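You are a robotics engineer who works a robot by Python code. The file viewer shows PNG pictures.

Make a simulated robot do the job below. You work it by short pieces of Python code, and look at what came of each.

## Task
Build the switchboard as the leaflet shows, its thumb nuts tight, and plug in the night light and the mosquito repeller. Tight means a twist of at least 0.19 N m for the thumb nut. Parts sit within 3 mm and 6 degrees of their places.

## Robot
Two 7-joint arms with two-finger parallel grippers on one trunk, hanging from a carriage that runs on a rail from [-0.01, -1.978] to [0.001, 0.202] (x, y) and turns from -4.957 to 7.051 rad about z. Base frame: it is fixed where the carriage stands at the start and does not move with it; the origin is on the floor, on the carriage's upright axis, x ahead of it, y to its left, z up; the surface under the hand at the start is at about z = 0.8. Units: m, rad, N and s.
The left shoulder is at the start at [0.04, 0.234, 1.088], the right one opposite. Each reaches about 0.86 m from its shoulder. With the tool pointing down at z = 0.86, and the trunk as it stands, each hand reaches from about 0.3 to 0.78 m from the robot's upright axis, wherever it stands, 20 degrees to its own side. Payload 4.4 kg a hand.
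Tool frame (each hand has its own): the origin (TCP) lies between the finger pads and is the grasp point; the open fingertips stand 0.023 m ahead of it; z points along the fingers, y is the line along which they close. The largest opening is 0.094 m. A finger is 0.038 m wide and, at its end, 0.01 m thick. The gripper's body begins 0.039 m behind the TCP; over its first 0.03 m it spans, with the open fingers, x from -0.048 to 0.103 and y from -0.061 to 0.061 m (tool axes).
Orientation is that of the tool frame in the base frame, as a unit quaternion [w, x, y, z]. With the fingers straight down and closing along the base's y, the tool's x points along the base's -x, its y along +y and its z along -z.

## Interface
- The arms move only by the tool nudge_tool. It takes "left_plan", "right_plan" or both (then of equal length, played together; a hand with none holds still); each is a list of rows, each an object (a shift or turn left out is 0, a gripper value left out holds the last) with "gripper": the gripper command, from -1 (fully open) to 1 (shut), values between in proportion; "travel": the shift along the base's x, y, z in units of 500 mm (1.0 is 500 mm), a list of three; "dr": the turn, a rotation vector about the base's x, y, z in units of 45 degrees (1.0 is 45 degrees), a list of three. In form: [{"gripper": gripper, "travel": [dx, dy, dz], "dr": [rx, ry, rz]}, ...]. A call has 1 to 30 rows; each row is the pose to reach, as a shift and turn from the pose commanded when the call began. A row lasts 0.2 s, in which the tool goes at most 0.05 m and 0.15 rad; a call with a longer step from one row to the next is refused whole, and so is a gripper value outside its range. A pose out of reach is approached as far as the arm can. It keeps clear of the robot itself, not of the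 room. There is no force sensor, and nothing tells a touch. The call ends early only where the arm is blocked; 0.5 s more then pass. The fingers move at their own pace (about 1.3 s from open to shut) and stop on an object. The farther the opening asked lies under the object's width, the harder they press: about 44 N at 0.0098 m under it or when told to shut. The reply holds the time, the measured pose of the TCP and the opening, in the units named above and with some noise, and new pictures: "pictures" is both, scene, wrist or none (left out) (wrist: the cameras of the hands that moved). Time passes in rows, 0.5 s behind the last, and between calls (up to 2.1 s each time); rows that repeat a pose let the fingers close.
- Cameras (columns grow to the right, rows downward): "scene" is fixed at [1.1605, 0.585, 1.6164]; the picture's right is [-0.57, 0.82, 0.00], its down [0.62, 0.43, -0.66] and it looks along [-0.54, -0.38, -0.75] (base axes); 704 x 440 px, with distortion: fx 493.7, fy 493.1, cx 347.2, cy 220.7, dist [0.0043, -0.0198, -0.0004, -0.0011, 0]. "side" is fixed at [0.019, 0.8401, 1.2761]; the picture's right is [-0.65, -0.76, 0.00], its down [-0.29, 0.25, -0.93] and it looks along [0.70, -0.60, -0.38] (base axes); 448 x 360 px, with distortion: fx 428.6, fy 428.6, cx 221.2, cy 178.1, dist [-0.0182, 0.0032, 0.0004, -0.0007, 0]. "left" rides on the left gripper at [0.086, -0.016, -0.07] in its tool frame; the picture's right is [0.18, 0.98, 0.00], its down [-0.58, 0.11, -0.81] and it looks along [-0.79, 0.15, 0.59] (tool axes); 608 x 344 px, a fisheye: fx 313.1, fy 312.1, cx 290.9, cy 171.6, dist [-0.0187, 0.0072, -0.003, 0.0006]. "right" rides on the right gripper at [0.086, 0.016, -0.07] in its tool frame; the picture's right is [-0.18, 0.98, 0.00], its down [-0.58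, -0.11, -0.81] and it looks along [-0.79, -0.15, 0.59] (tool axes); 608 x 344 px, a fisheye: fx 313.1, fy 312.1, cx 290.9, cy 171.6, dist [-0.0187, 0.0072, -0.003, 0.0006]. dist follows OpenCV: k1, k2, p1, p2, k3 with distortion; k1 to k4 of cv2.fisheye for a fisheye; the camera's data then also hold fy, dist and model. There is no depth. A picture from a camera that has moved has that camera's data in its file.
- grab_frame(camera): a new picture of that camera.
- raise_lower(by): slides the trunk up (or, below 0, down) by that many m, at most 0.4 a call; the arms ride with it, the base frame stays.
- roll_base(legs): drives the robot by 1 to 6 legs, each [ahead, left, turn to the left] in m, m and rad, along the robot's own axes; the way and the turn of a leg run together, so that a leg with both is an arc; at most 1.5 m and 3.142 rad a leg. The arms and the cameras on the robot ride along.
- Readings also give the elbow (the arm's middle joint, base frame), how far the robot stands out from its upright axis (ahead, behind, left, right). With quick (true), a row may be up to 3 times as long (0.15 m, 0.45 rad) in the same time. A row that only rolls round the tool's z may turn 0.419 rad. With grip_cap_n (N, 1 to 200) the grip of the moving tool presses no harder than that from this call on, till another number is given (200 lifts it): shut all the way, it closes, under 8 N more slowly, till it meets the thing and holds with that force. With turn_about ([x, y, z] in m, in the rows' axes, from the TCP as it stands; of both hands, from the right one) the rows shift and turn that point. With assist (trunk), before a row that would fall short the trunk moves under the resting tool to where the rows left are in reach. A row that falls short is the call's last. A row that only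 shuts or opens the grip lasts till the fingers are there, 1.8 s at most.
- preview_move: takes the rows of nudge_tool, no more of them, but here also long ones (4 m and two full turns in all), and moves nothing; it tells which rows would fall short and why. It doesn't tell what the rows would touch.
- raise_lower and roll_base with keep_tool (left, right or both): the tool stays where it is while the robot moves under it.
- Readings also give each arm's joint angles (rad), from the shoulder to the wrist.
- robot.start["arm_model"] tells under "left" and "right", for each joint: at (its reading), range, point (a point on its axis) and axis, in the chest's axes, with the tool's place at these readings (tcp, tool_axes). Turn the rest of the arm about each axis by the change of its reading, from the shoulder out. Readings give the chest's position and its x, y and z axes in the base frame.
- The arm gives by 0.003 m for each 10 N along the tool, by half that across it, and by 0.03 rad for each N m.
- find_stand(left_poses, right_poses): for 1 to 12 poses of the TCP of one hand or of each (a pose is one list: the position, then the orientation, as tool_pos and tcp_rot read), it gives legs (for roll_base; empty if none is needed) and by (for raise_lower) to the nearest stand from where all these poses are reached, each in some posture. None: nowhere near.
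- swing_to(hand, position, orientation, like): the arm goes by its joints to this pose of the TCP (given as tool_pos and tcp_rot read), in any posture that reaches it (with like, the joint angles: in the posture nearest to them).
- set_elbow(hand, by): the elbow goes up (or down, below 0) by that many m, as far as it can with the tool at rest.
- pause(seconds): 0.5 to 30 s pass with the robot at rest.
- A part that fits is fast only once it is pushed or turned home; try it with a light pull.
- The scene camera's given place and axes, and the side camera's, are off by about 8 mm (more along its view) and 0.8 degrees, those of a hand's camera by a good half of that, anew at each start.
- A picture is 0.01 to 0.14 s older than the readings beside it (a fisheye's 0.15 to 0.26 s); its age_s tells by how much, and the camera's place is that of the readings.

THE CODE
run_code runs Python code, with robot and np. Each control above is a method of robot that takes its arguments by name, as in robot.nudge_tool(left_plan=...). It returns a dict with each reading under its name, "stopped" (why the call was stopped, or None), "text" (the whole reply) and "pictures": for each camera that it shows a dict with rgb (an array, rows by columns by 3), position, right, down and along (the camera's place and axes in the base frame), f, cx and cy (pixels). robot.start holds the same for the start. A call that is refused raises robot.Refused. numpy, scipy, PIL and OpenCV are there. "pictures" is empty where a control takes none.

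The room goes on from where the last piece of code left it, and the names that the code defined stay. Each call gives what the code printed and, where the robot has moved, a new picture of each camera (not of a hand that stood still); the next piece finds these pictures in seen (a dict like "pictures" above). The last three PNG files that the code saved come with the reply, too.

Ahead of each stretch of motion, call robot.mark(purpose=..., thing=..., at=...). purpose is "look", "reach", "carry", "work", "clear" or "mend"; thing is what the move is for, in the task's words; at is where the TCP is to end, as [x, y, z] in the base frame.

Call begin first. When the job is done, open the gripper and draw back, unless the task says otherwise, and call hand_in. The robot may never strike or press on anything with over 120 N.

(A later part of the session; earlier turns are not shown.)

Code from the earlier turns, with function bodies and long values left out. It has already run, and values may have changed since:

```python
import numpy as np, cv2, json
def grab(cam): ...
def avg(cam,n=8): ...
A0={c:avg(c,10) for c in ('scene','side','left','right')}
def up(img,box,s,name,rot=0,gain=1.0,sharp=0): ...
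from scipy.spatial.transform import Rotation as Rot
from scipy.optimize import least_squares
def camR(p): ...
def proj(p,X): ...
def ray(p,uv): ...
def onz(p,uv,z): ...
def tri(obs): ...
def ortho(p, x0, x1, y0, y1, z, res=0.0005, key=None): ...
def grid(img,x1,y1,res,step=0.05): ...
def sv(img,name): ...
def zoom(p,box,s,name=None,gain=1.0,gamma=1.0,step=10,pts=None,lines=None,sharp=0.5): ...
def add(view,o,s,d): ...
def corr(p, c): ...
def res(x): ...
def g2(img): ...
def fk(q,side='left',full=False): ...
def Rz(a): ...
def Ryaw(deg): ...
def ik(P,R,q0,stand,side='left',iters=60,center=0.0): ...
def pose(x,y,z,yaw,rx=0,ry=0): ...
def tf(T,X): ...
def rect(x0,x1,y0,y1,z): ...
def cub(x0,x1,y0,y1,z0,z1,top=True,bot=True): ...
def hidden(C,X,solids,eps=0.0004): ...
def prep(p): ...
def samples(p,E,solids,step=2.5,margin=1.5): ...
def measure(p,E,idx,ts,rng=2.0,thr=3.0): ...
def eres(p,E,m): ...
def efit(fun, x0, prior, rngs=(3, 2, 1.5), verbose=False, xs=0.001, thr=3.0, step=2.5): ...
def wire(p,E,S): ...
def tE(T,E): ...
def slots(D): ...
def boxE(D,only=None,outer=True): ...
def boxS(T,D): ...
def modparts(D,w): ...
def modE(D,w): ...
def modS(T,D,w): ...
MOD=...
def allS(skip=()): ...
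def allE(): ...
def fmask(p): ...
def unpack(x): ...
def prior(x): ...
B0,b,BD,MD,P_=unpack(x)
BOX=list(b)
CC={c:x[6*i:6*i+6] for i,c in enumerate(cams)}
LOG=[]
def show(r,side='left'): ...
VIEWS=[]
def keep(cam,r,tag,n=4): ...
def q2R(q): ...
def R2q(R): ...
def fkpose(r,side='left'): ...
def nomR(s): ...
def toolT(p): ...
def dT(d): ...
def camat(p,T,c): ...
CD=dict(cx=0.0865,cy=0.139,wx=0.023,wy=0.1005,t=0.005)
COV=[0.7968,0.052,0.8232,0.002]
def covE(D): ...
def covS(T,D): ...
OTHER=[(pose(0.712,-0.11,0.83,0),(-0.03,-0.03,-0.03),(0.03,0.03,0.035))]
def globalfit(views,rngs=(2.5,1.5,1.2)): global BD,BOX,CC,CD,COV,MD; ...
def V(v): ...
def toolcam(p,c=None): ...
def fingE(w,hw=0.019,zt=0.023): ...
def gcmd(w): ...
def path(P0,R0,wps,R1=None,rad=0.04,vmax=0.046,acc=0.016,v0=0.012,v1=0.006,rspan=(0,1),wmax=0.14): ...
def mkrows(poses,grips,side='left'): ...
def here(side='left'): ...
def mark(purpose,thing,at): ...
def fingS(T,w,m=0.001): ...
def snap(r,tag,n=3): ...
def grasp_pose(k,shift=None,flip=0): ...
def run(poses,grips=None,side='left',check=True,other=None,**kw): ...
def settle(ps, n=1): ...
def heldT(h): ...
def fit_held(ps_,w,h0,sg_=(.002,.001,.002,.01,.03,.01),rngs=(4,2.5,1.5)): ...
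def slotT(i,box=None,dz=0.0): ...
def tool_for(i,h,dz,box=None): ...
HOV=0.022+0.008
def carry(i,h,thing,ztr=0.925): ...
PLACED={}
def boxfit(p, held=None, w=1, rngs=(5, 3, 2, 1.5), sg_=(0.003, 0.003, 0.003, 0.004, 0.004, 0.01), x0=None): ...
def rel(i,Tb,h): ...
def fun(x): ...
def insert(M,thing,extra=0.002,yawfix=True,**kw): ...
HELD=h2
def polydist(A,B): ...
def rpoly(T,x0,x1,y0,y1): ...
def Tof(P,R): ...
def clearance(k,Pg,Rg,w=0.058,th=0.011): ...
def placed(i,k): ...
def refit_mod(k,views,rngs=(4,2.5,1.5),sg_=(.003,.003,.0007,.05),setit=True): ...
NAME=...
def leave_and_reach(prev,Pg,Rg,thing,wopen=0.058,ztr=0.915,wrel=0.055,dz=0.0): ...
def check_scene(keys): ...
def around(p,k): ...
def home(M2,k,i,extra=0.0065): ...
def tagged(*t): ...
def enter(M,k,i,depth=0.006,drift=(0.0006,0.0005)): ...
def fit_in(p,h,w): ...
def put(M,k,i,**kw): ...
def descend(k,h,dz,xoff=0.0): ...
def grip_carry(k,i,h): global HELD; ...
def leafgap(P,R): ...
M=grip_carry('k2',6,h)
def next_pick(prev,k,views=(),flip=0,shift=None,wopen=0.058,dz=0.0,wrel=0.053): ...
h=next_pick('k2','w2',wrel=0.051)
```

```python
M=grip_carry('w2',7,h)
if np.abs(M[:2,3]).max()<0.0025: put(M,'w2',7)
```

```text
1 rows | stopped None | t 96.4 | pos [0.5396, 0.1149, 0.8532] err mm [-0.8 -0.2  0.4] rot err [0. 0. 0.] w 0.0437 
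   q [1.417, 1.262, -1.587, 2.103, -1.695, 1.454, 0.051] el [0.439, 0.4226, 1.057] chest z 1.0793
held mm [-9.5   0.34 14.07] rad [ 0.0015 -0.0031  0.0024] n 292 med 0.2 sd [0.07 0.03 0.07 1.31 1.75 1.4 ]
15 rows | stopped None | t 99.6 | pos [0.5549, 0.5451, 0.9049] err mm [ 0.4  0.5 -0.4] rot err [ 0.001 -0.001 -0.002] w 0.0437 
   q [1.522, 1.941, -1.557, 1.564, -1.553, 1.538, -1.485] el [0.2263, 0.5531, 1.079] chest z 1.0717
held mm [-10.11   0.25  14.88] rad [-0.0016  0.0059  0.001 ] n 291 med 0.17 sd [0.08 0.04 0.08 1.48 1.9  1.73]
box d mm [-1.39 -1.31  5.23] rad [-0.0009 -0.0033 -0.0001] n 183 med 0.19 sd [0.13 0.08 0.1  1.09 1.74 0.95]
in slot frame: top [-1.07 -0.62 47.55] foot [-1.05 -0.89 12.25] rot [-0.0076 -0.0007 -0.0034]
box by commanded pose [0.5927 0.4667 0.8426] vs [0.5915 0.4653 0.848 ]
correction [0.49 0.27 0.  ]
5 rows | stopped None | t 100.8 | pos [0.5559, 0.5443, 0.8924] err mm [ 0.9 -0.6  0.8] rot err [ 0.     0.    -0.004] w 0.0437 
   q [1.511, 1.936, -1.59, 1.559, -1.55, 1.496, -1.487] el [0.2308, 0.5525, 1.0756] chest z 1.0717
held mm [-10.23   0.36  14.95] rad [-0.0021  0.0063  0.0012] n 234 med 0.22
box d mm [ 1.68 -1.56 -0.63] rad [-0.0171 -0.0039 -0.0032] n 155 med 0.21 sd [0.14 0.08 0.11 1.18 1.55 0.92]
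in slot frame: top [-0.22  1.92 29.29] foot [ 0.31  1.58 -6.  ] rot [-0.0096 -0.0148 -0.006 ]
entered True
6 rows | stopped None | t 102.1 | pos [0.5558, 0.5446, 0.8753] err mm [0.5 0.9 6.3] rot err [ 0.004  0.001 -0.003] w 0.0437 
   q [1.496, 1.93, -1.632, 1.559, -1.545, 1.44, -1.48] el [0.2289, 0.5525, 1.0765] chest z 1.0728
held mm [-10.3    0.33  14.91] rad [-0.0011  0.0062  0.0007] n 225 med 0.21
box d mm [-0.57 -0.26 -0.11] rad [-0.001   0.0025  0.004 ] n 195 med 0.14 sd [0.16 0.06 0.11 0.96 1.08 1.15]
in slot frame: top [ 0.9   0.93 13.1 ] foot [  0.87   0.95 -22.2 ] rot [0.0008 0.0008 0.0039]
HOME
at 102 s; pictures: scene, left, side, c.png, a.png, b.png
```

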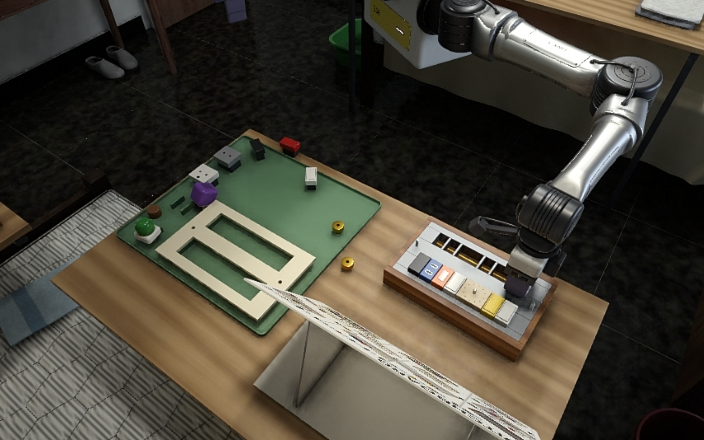

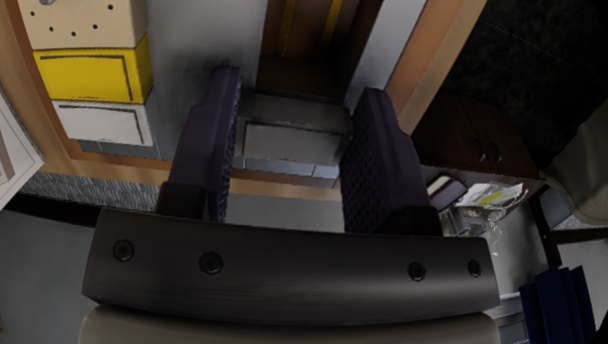

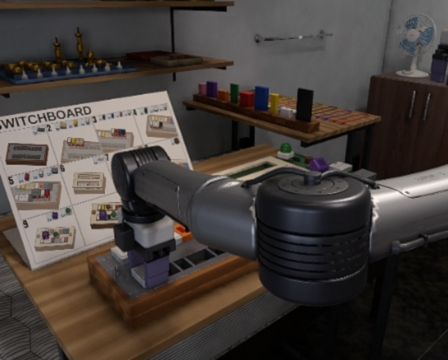

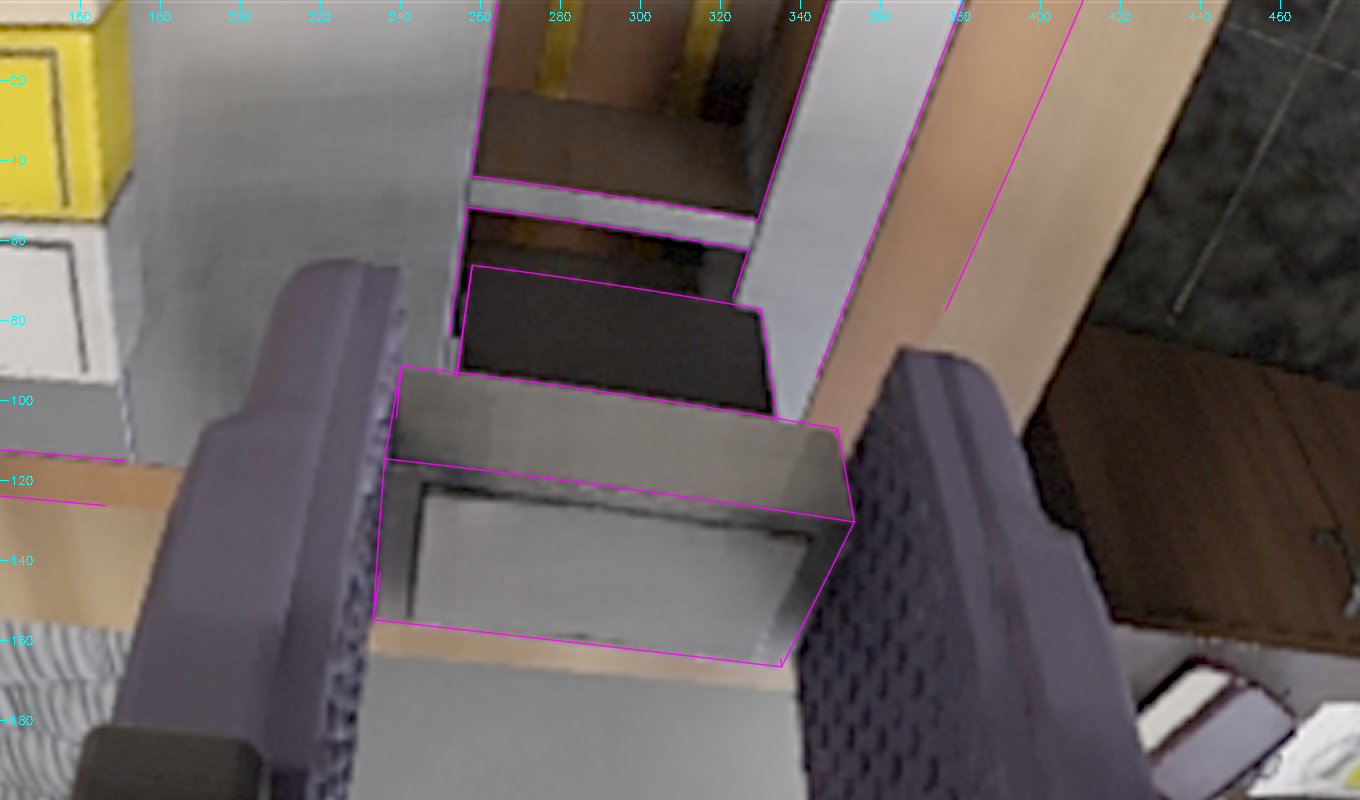

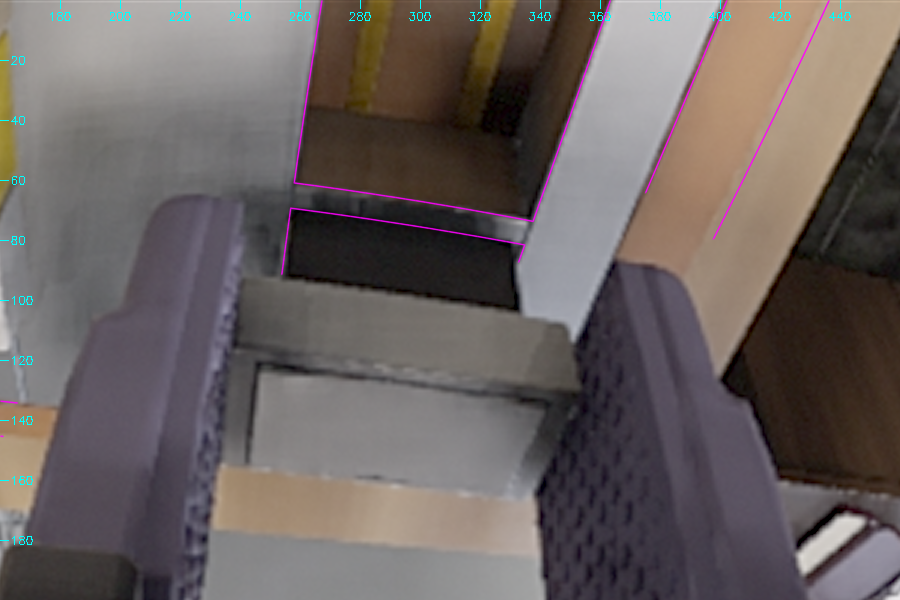

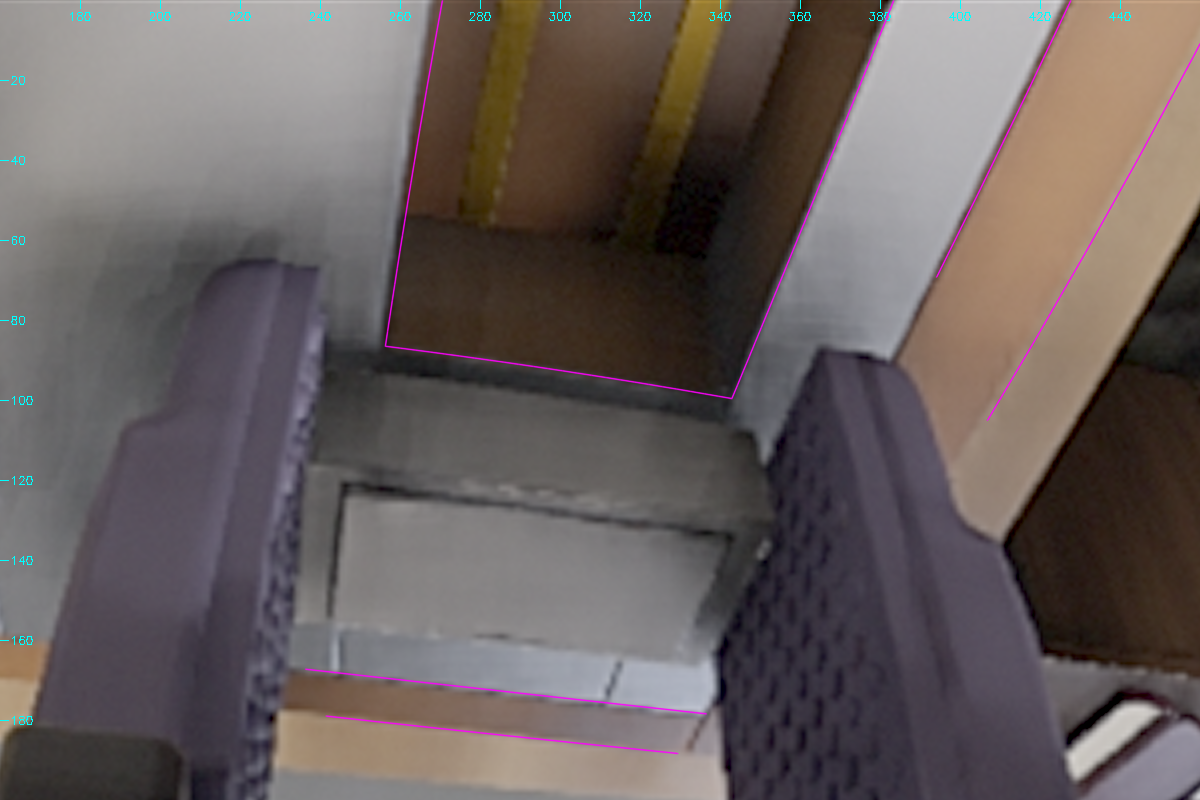

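```python
ad=tagged('around dim')[0];ay=tagged('around yellow')[0];gd=tagged('grip dim')
rn=keep('right',LOG[-1],'right now',6);rn['T']=toolT(rn);rn['d']=np.zeros(6)
sn=keep('scene',LOG[-1],'scene now',8);sd2=keep('side',LOG[-1],'side now',8)
a=zoom(ad,(0,0,180,130),5,gamma=0.6,step=20);b=zoom(rn,(440,35,510,100),10,gamma=0.6)
sv(np.hstack([a,b]),'a.png')
a=zoom(sn,(165,165,235,225),12,gamma=0.6);b=zoom(A0['side'],(290,140,350,200),12,gamma=0.6)
sv(np.hstack([a,b]),'b.png')
a=zoom(A0['right'],(215,80,275,140),12,gamma=0.6);b=zoom(A0['left'],(0,80,60,140),12,gamma=0.6)
sv(np.hstack([a,b]),'c.png')
```

```text
at 102 s; pictures: a.png, b.png, c.png
```

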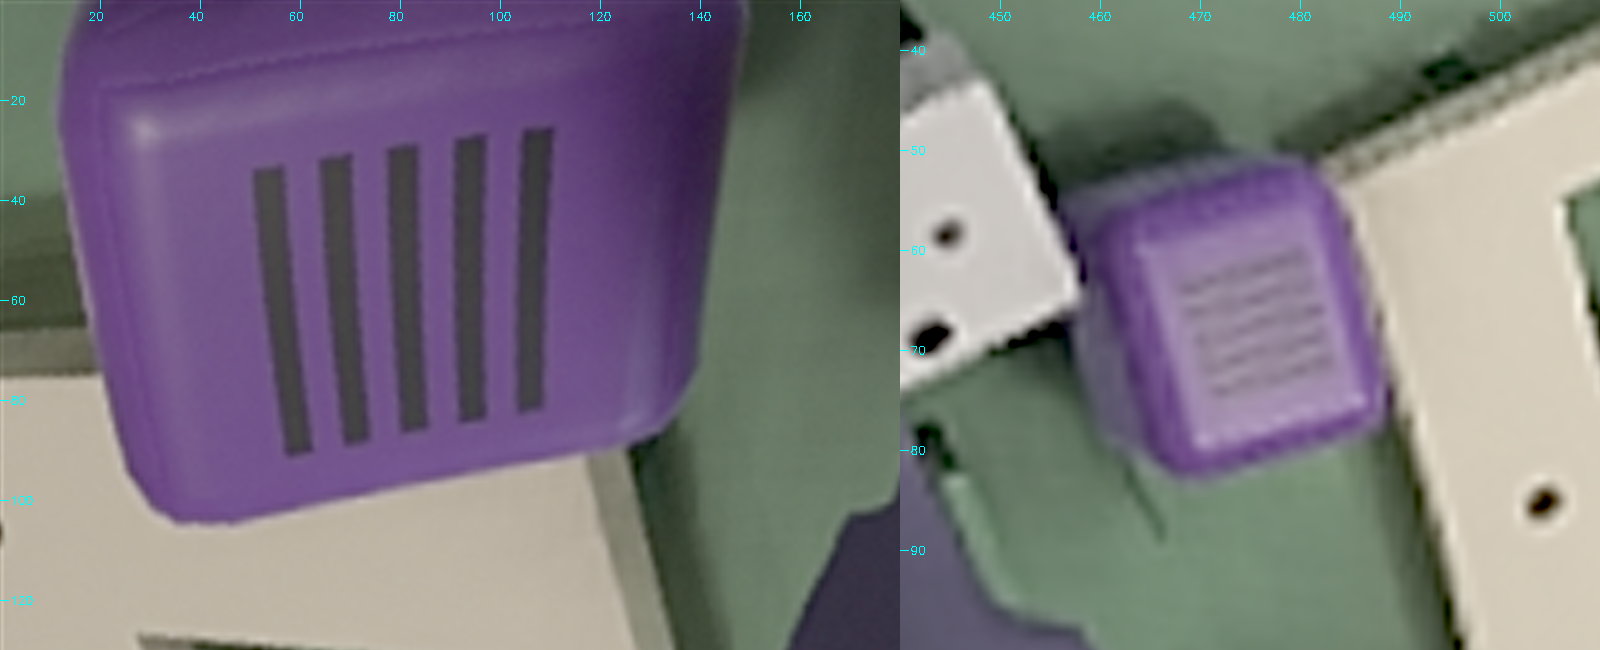

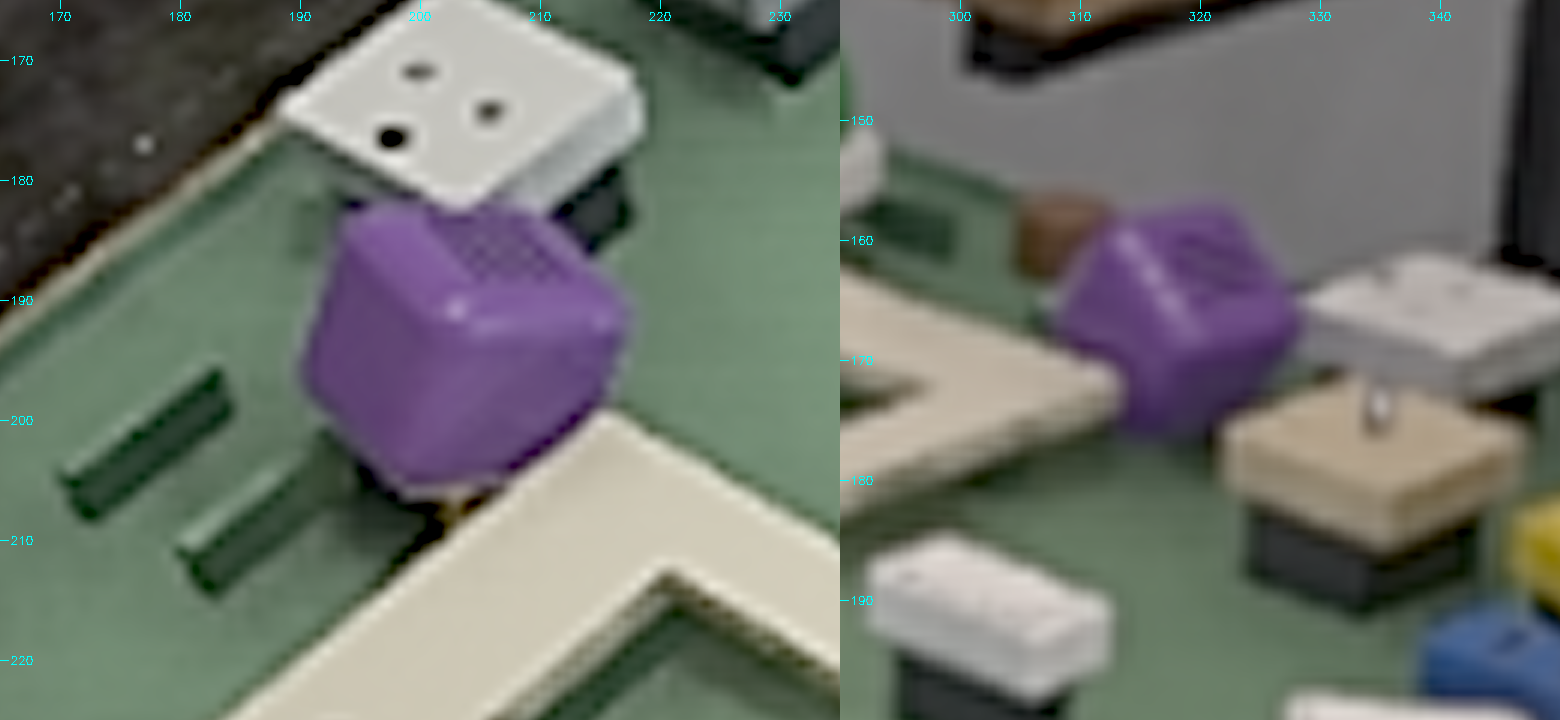

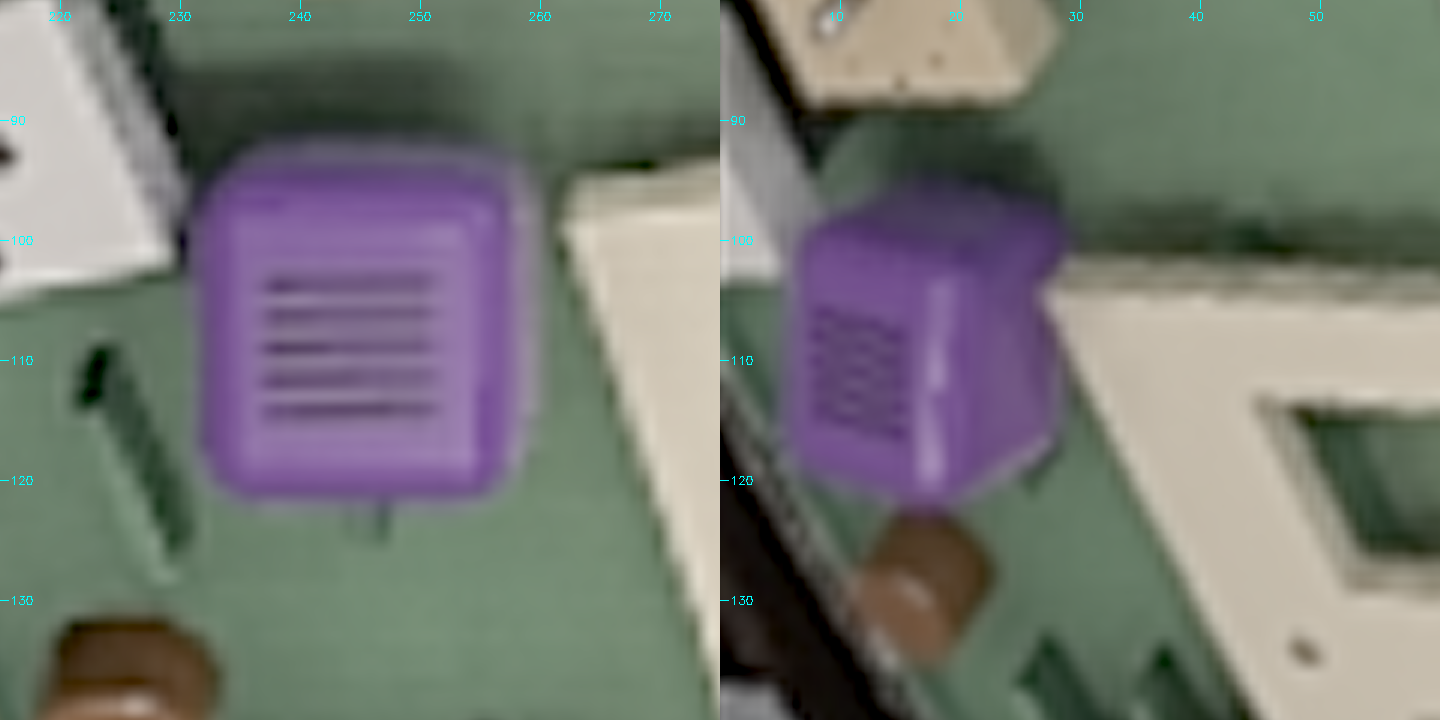

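```python
def selfloc(v,keys,cov=True,rngs=(5,3,2,1.5),mods=None,extraS=()):
    mods=mods or MOD
    S=[s for k in keys for s in modS(pose(*mods[k][:4]),MD,mods[k][4])]+(covS(pose(*COV),CD) if cov else [])+list(extraS)+OTHER
    if 'w' in v: S+=fingS(v['T'],v['w'])
    E=np.concatenate([tE(pose(*mods[k][:4]),modE(MD,mods[k][4])) for k in keys]+([tE(pose(*COV),covE(CD))] if cov else []))
    x,I=efit(lambda x:[(camat(v,v['T']@dT(x),CC[v['cam']]),E,S)],v['d'],lambda x:x/np.array([.001,.001,.002]+[.002]*3),rngs=rngs)
    v['d']=x;print(v['tag'],x,I['n'],round(I['med'],2))
M0=dict(MOD);M0['dim']=[0.6348,-0.0757,0.8393,0.001,2]
selfloc(ad,['dim','k1','red','gsock'],mods=M0);selfloc(rn,['wsock','gsock'])
from scipy.spatial import ConvexHull
sph=np.array([[np.cos(a)*np.cos(b),np.sin(a)*np.cos(b),np.sin(b)] for a in np.linspace(0,2*np.pi,25)[:-1] for b in np.linspace(-1.5,1.5,13)])
def rep_pts(s):
    a1,b1,a2,b2,H,r=s
    C=np.array([[i*(a-r),j*(b-r),z] for a,b,z in((a1,b1,-r),(a2,b2,-H+r)) for i in(1,-1) for j in(1,-1)])
    return (C[:,None]+r*sph[None]).reshape(-1,3)
def hulldist(uv,Q):
    h=ConvexHull(uv);return (Q@h.equations[:,:2].T+h.equations[:,2]).max(1)
def outline(v,fn,box,thr):
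    x0,y0,x1,y1=box;s=4
    c=cv2.warpAffine(fn(v['rgbf']).astype(np.float32),np.array([[1/s,0,x0],[0,1/s,y0]],np.float32),((x1-x0)*s,(y1-y0)*s),flags=cv2.INTER_LINEAR|cv2.WARP_INVERSE_MAP)
    cs,_=cv2.findContours((c>thr).astype(np.uint8),cv2.RETR_EXTERNAL,cv2.CHAIN_APPROX_NONE);c=max(cs,key=cv2.contourArea)[:,0]
    Q=c/s+[x0,y0];ok=(c[:,0]>3)&(c[:,1]>3)&(c[:,0]<(x1-x0)*s-4)&(c[:,1]<(y1-y0)*s-4);Q=Q[ok]
    return Q[::max(1,len(Q)//70)]
purp=lambda im:(im[...,2]-im[...,1])/(im.sum(2)/3+25)
RV=[(ad,(0,0,170,120),0.2),(rn,(455,45,495,88),0.1),(sn,(185,175,225,212),0.2),(A0['side'],(303,152,333,182),0.2),(A0['right'],(226,86,266,126),0.1),(A0['left'],(1,88,34,126),0.15)]
RO=[(V(v),outline(v,purp,b,t)) for v,b,t in RV]
G={'around':(V(ad),[(110.7,25.3),(108.6,81.6),(50.7,33.9),(57.4,91.5)]),'r0':(V(A0['right']),[(236.7,103.2),(251.5,102.9),(236.6,114.9),(251.6,114.5)]),'rn':(V(rn),[(467.6,63.5),(480.2,60.0),(471.2,74.8),(483.3,71.3)])}
GP=np.array([tri([(q,np.array(u[i])) for q,u in G.values()])[0] for i in range(4)]);print(GP)
ex=(GP[2]+GP[3]-GP[0]-GP[1])/2;ey=(GP[1]+GP[3]-GP[0]-GP[2])/2;print(np.linalg.norm(ex),np.linalg.norm(ey))
ex/=np.linalg.norm(ex);ez=np.cross(ex,ey);ez/=np.linalg.norm(ez);R0_=np.array([ex,np.cross(ez,ex),ez]).T
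x0=np.r_[GP.mean(0),Rot.from_matrix(R0_).as_rotvec(),0.019,0.019,0.022,0.022,0.04,0.005,0.009,0.011]
def f(x):
    T=dT(x[:6]);X=tf(T,rep_pts(x[6:12]));r=[]
    for q,Q in RO: r+=list(hulldist(proj(q,X),Q)/0.5)
    g=tf(T,[(-x[12],-x[13],0),(-x[12],x[13],0),(x[12],-x[13],0),(x[12],x[13],0)])
    for q,u in G.values(): r+=list(((proj(q,g)-u)/0.15).ravel())
    return np.array(r)
s_=least_squares(f,x0,loss='cauchy',x_scale=1e-3);REP=s_.x;TR=dT(REP[:6]);print(REP,np.median(np.abs(s_.fun)));print(TR)
ims=[]
for (v,b,t),(q,Q) in zip(RV,RO):
    uv=proj(q,tf(TR,rep_pts(REP[6:12])));hv_=ConvexHull(uv).vertices
    c=zoom(v,b,400/(b[3]-b[1]),gamma=0.6,step=0,lines=[uv[np.r_[hv_,hv_[0]]]]);ims.append(cv2.resize(c,(440,400)))
sv(np.vstack([np.hstack(ims[:3]),np.hstack(ims[3:])]),'a.png')
X=tf(TR,rep_pts(REP[6:12]));print(X.min(0),X.max(0))
```

```text
around dim [-0.0014  0.0002 -0.0005  0.0023 -0.0056 -0.0011] 739 0.2
right now [ 0.0003  0.0017  0.0001  0.0008 -0.0005 -0.0006] 550 0.08
[[ 0.6951 -0.1165  0.8473]
 [ 0.7004 -0.0951  0.8464]
 [ 0.7096 -0.1197  0.8568]
 [ 0.7153 -0.0982  0.8555]]
0.017651065000679905 0.022144678819703112
[ 0.706  -0.1066  0.8503 -0.1235 -0.5462 -0.2391  0.0214  0.0213  0.0211  0.019   0.0407  0.0073  0.0086  0.0116] 0.6804488134281073
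[[ 0.8277  0.2573 -0.4987  0.706 ]
 [-0.1919  0.9649  0.1794 -0.1066]
 [ 0.5274 -0.0527  0.848   0.8503]
 [ 0.      0.      0.      1.    ]]
[ 0.6871 -0.1337  0.8069] [ 0.7443 -0.0844  0.8596]
at 102 s; pictures: a.png
```

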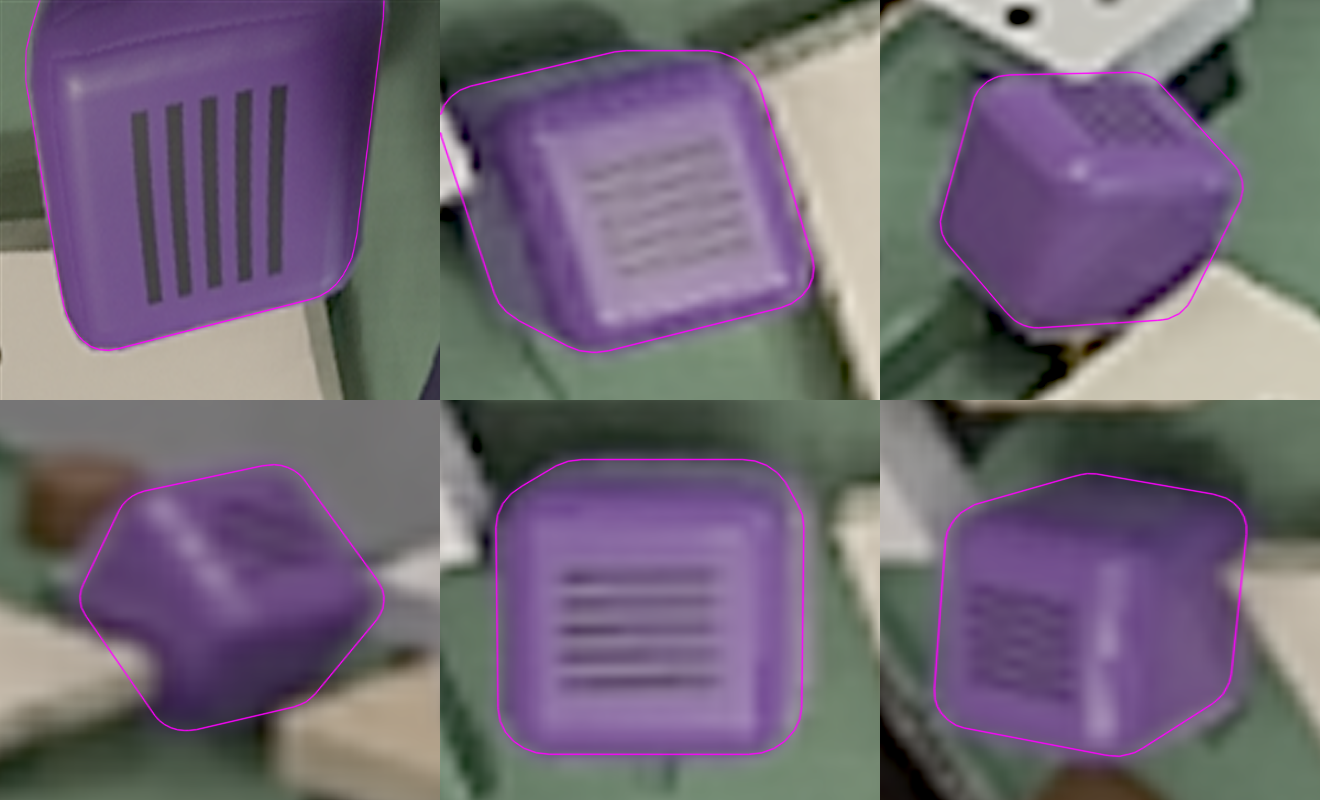

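```python
def boxfit(p,held=None,w=1,rngs=(6,3,2,1.5),sg_=(.003,.003,.004,.002,.002,.006),x0=None):
    T0=np.linalg.inv(p['T'])@pose(*BOX);tc=toolcam(p)
    Eb=[np.array(boxE(BD,only=[i for i in range(13) if i not in PLACED]),float)]
    Lm=[(pose(slots(BD)[i][0],slots(BD)[i][1],MD['hh'],0),slots(BD)[i][2]) for i in PLACED]
    for Tm,ww in Lm:
        (a,b),_=modparts(MD,ww);Eb.append(tE(Tm,rect(a[0],b[0],a[1]-0.0005,b[1]+0.0005,0)))
    Eb=np.concatenate(Eb)
    def fun(x):
        T=dT(x)@T0;S=boxS(T,BD)+fingS(np.eye(4),p['w'])
        for Tm,ww in Lm: S+=modS(T@Tm,MD,ww)
        if held is not None: S+=[(a,np.array(b)-0.0007,np.array(c)+0.0007) for a,b,c in modS(heldT(held),MD,w)]
        return [(tc,tE(T,Eb),S)]
    x,I=efit(fun,np.zeros(6) if x0 is None else x0,lambda x:x/sg_,rngs=rngs,step=3)
    print('box d mm',(x[:3]*1000).round(2),'rad',x[3:].round(4),'n',I['n'],'med',round(I['med'],2),'sd',(I['sd']*1000).round(2))
    return dT(x)@T0,fun(x)[0]
for tg in('hover slot7','enter slot7'):
    q=tagged(tg)[0];sv_=PLACED.pop(7);Tb,_=boxfit(q,HELD,1);rel(7,Tb,HELD);PLACED[7]=sv_
Pg,Rg=grasp_pose('wsock',0.006);Xr=tf(np.linalg.inv(Tof(Pg,Rg)),tf(TR,rep_pts(REP[6:12])))
print('repeller beyond the finger edge by',-0.019-Xr[(Xr[:,1]<-0.02)&(Xr[:,2]<0.025),0].max())
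h=next_pick('w2','wsock',shift=0.006)
```

```text
box d mm [-0.55 -1.59  3.43] rad [-0.006   0.0027 -0.0009] n 386 med 0.2 sd [0.06 0.05 0.07 0.87 0.77 0.66]
in slot frame: top [-1.28  0.29 45.8 ] foot [-1.08  0.23 10.5 ] rot [-0.0016 -0.0057 -0.0042]
box d mm [ 1.3  -1.3  -0.67] rad [-0.0111  0.0053 -0.0035] n 377 med 0.2 sd [0.06 0.04 0.05 0.73 0.66 0.67]
in slot frame: top [ 0.06  1.58 29.44] foot [ 0.39  1.58 -5.86] rot [-0.0001 -0.0093 -0.0061]
repeller beyond the finger edge by 0.007153137141043171
wsock moved mm [ 0.  -0.4  0.2] deg -0.19 n 66 med 0.13
[ 0.6743 -0.1605  0.8528] {}
2 rows | stopped None | t 103.2 | pos [0.556, 0.5448, 0.8758] err mm [0.7 1.1 0.5] rot err [ 0.004  0.001 -0.003] w 0.053 
   q [1.492, 1.929, -1.627, 1.559, -1.546, 1.442, -1.478] el [0.2298, 0.5525, 1.0793] chest z 1.0713
21 rows | stopped None | t 107.7 | pos [0.6751, -0.1611, 0.8518] err mm [ 0.8 -0.6 -1. ] rot err [0.003 0.003 0.002] w 0.058 
   q [1.477, 0.415, -1.553, 1.072, -1.634, 1.515, -0.398] el [0.5145, 0.1244, 1.0359] chest z 1.0691
around: mm [-5.03  1.35 14.29] rad [ 0.0056 -0.0046  0.0042] n 336 med 0.14
at 108 s; pictures: scene, left, side, a.png
```

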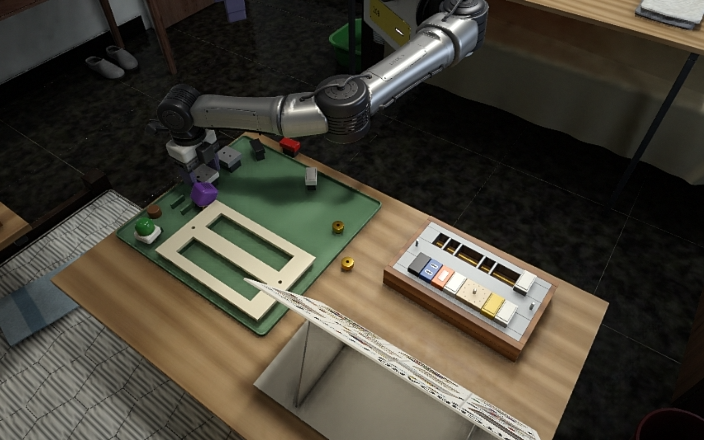

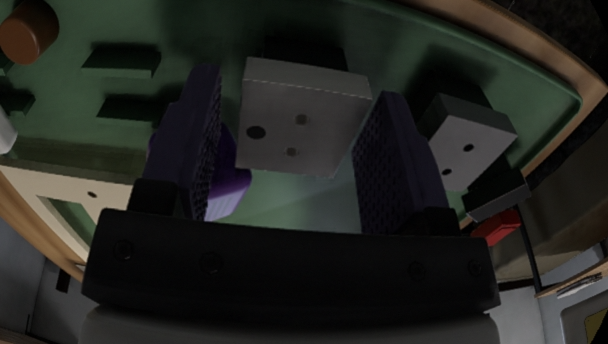

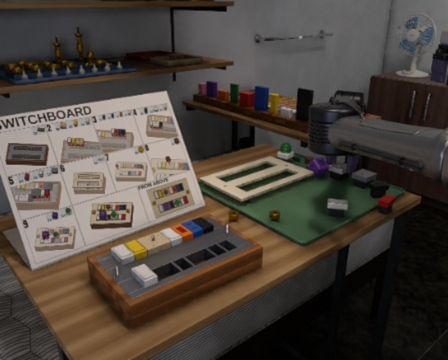

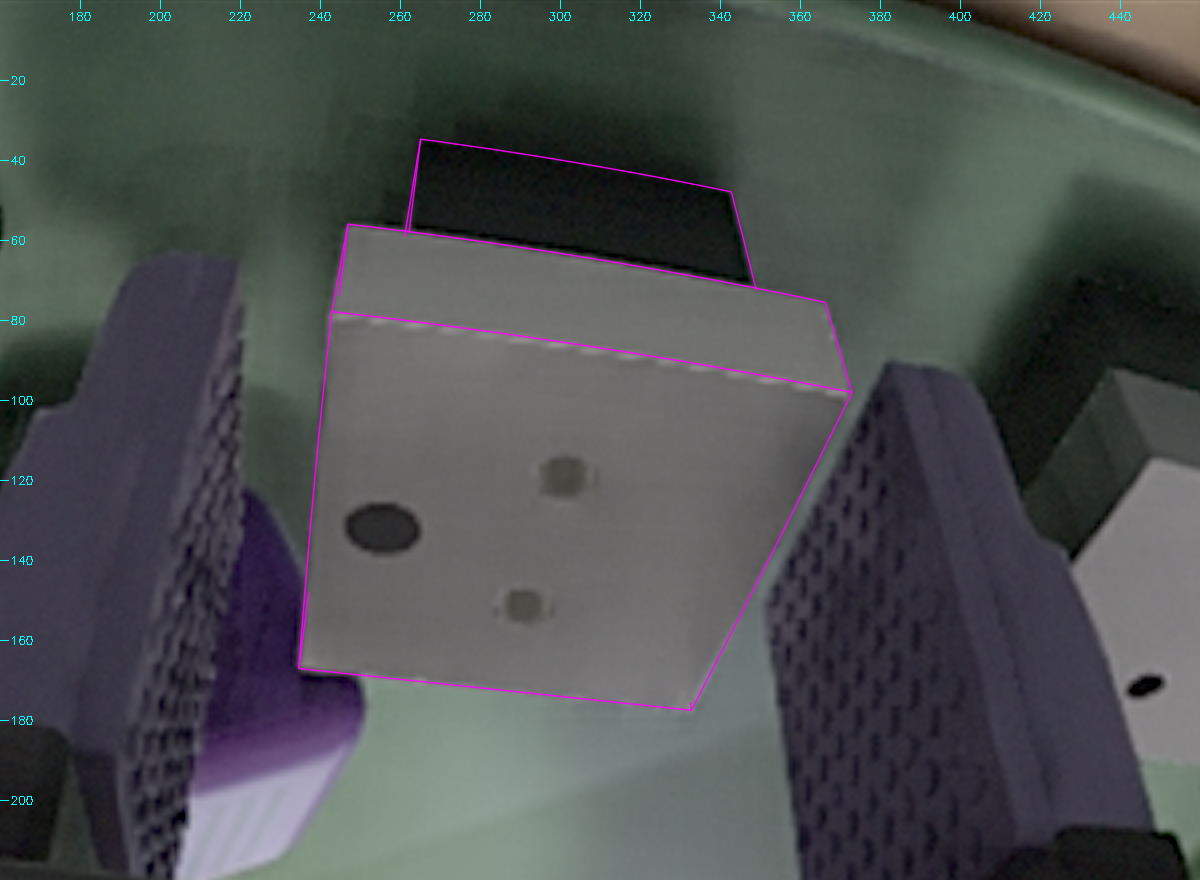

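```python
p=VIEWS[-1];X=tf(TR,rep_pts(REP[6:12]));m=MOD['wsock']
Xs=tf(np.linalg.inv(pose(*m[:4])),X);u=Xs[Xs[:,2]>-0.014]
print('gap to repeller',np.hypot(np.clip(u[:,0]-0.0223,0,None),np.clip(u[:,1]-0.0245,0,None)).min())
uv=proj(V(p),X);hv_=ConvexHull(uv).vertices
zoom(p,(0,0,330,230),5,'a.png',gamma=0.55,step=20,lines=[uv[np.r_[hv_,hv_[0]]]])
```

```text
gap to repeller 0.0038095229456994936
at 108 s; pictures: a.png
```

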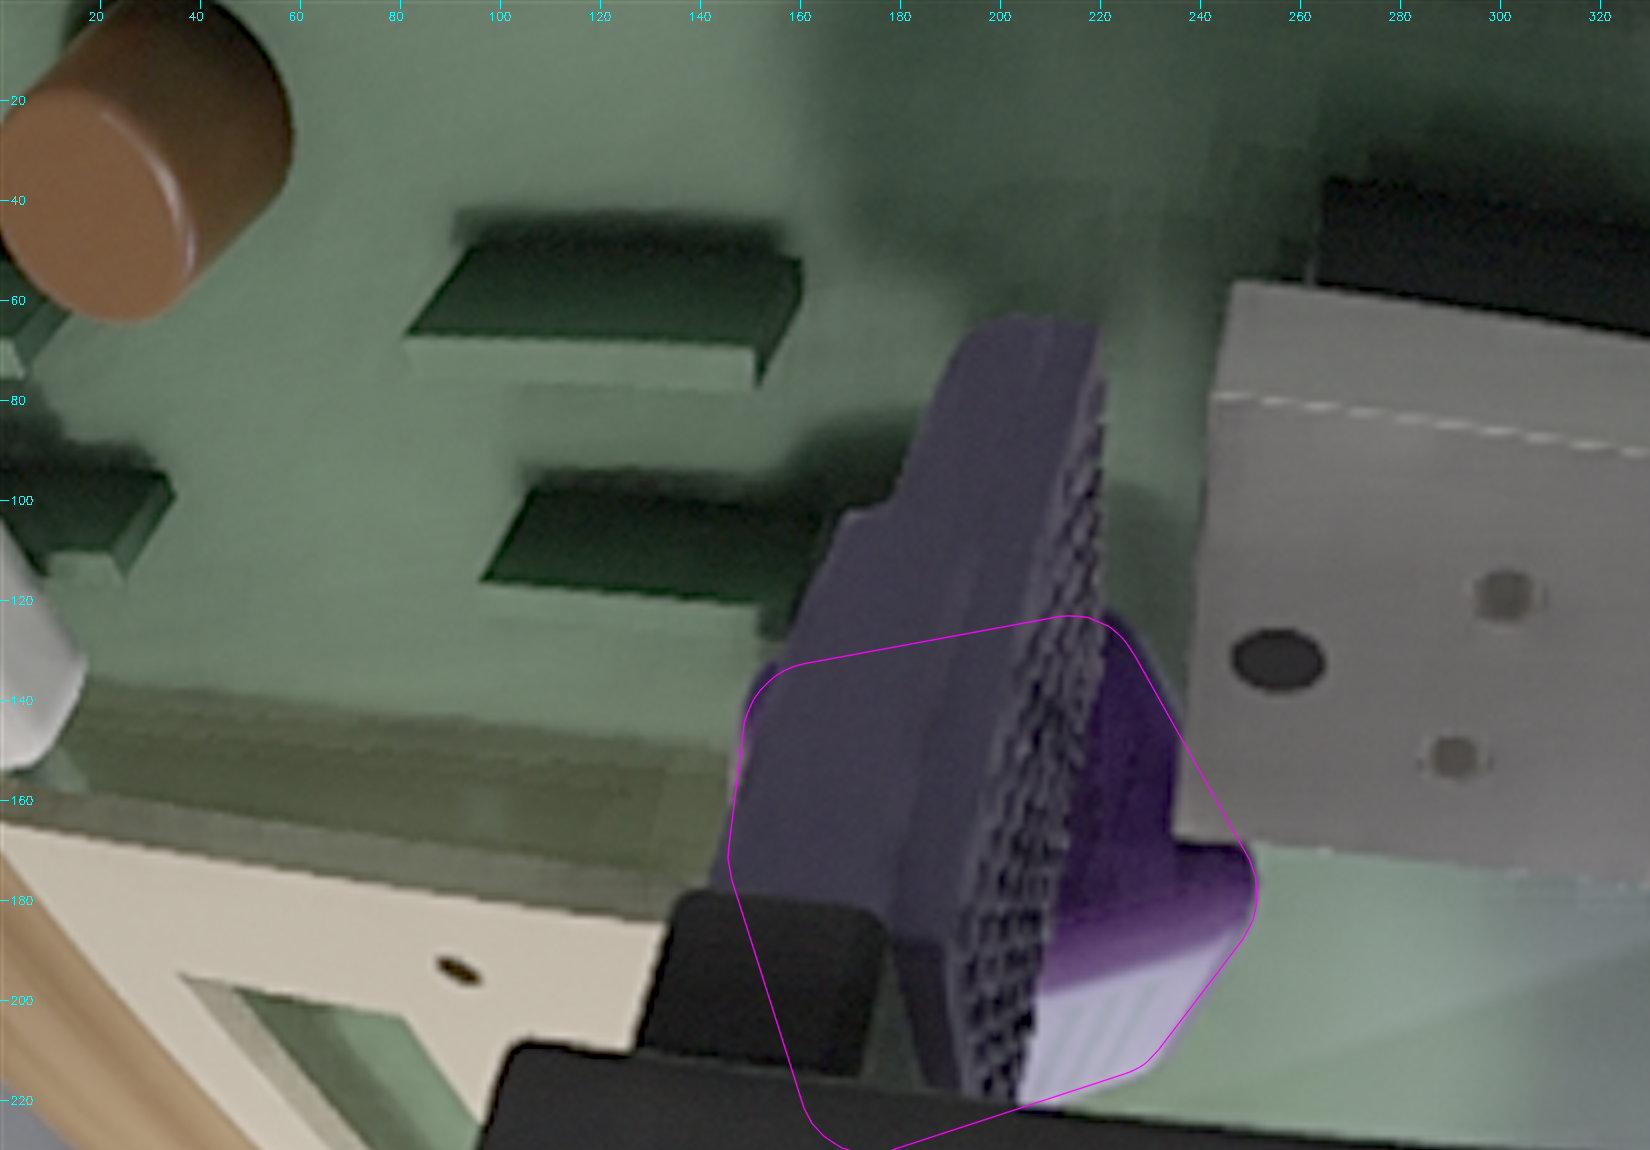

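```python
AWAY=np.zeros(2)
def carry(i,h,thing,ztr=0.927):
    P0,R0=here();Pt,Rt=tool_for(i,h,HOV)
    ps=settle(path(P0,R0,[[P0[0]+AWAY[0],P0[1]+AWAY[1],ztr+(0.008 if AWAY.any() else 0)],[Pt[0],Pt[1],ztr+0.001],Pt],Rt,rad=[(0.035,0.07),(0.06,0.018)],rspan=(0.12,0.9)))
    mark('carry',thing,Pt);return run(ps,1.0)
AWAY=np.array([-0.008,-0.005]);h[1]=0.0016
M=grip_carry('wsock',8,h);AWAY=np.zeros(2)
if np.abs(M[:2,3]).max()<0.0025: put(M,'wsock',8)
```

```text
2 rows | stopped None | t 109.1 | pos [0.6727, -0.1613, 0.8525] err mm [-0.  -0.8 -0.3] rot err [0.001 0.004 0.002] w 0.0444 
   q [1.477, 0.419, -1.553, 1.084, -1.635, 1.515, -0.396] el [0.5191, 0.1255, 1.0349] chest z 1.0691
held mm [-4.61  0.04 13.14] rad [ 0.0022 -0.0059 -0.0042] n 325 med 0.14 sd [0.05 0.02 0.06 1.37 1.24 0.94]
21 rows | stopped None | t 113.6 | pos [0.5532, 0.5128, 0.9049] err mm [-0.2  0.8  0.5] rot err [-0.    -0.003 -0.005] w 0.0444 
   q [1.454, 1.939, -1.511, 1.66, -1.534, 1.518, -1.386] el [0.2287, 0.5526, 1.0817] chest z 1.067
held mm [-4.58  0.16 13.04] rad [ 0.0087 -0.0075  0.0001] n 363 med 0.17 sd [0.04 0.02 0.06 1.43 0.96 1.02]
box d mm [-1.3  -0.62  0.33] rad [ 0.006  -0.0004  0.0078] n 408 med 0.28 sd [0.06 0.05 0.06 0.77 0.64 0.58]
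in slot frame: top [-0.7  -0.82 44.81] foot [-0.53 -0.55  9.51] rot [ 0.0077 -0.0049  0.0033]
box by commanded pose [0.5923 0.4659 0.8467] vs [0.5915 0.4653 0.848 ]
correction [-0.01  0.16  0.  ]
5 rows | stopped None | t 114.8 | pos [0.5532, 0.5119, 0.8908] err mm [-0.2 -0.3  1.1] rot err [-0.    -0.003 -0.002] w 0.0444 
   q [1.443, 1.936, -1.543, 1.656, -1.534, 1.475, -1.388] el [0.2299, 0.5533, 1.0822] chest z 1.067
held mm [-4.71  0.24 13.24] rad [ 0.0083 -0.0065 -0.0007] n 289 med 0.17
box d mm [-0.3  -0.68  0.73] rad [ 0.0026 -0.0001  0.0061] n 460 med 0.25 sd [0.04 0.03 0.04 0.53 0.45 0.49]
in slot frame: top [-0.37 -0.22 30.32] foot [-0.09 -0.   -4.98] rot [ 0.006  -0.0078  0.0021]
entered True
6 rows | stopped None | t 116.1 | pos [0.5534, 0.5123, 0.8747] err mm [-0.4 -0.2  7.6] rot err [-0.001  0.001 -0.002] w 0.0444 
   q [1.428, 1.929, -1.578, 1.655, -1.532, 1.428, -1.386] el [0.2342, 0.5517, 1.0809] chest z 1.0674
held mm [-5.    0.23 13.51] rad [ 0.009  -0.0062  0.0006] n 284 med 0.19
box d mm [-0.62 -0.74 -0.71] rad [0.0003 0.0004 0.0036] n 538 med 0.2 sd [0.02 0.02 0.03 0.41 0.38 0.31]
in slot frame: top [-0.28  0.3  13.58] foot [ -0.05   0.55 -21.72] rot [ 0.007  -0.0066 -0.    ]
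HOME
at 116 s; pictures: scene, left, side, c.png, a.png, b.png
```

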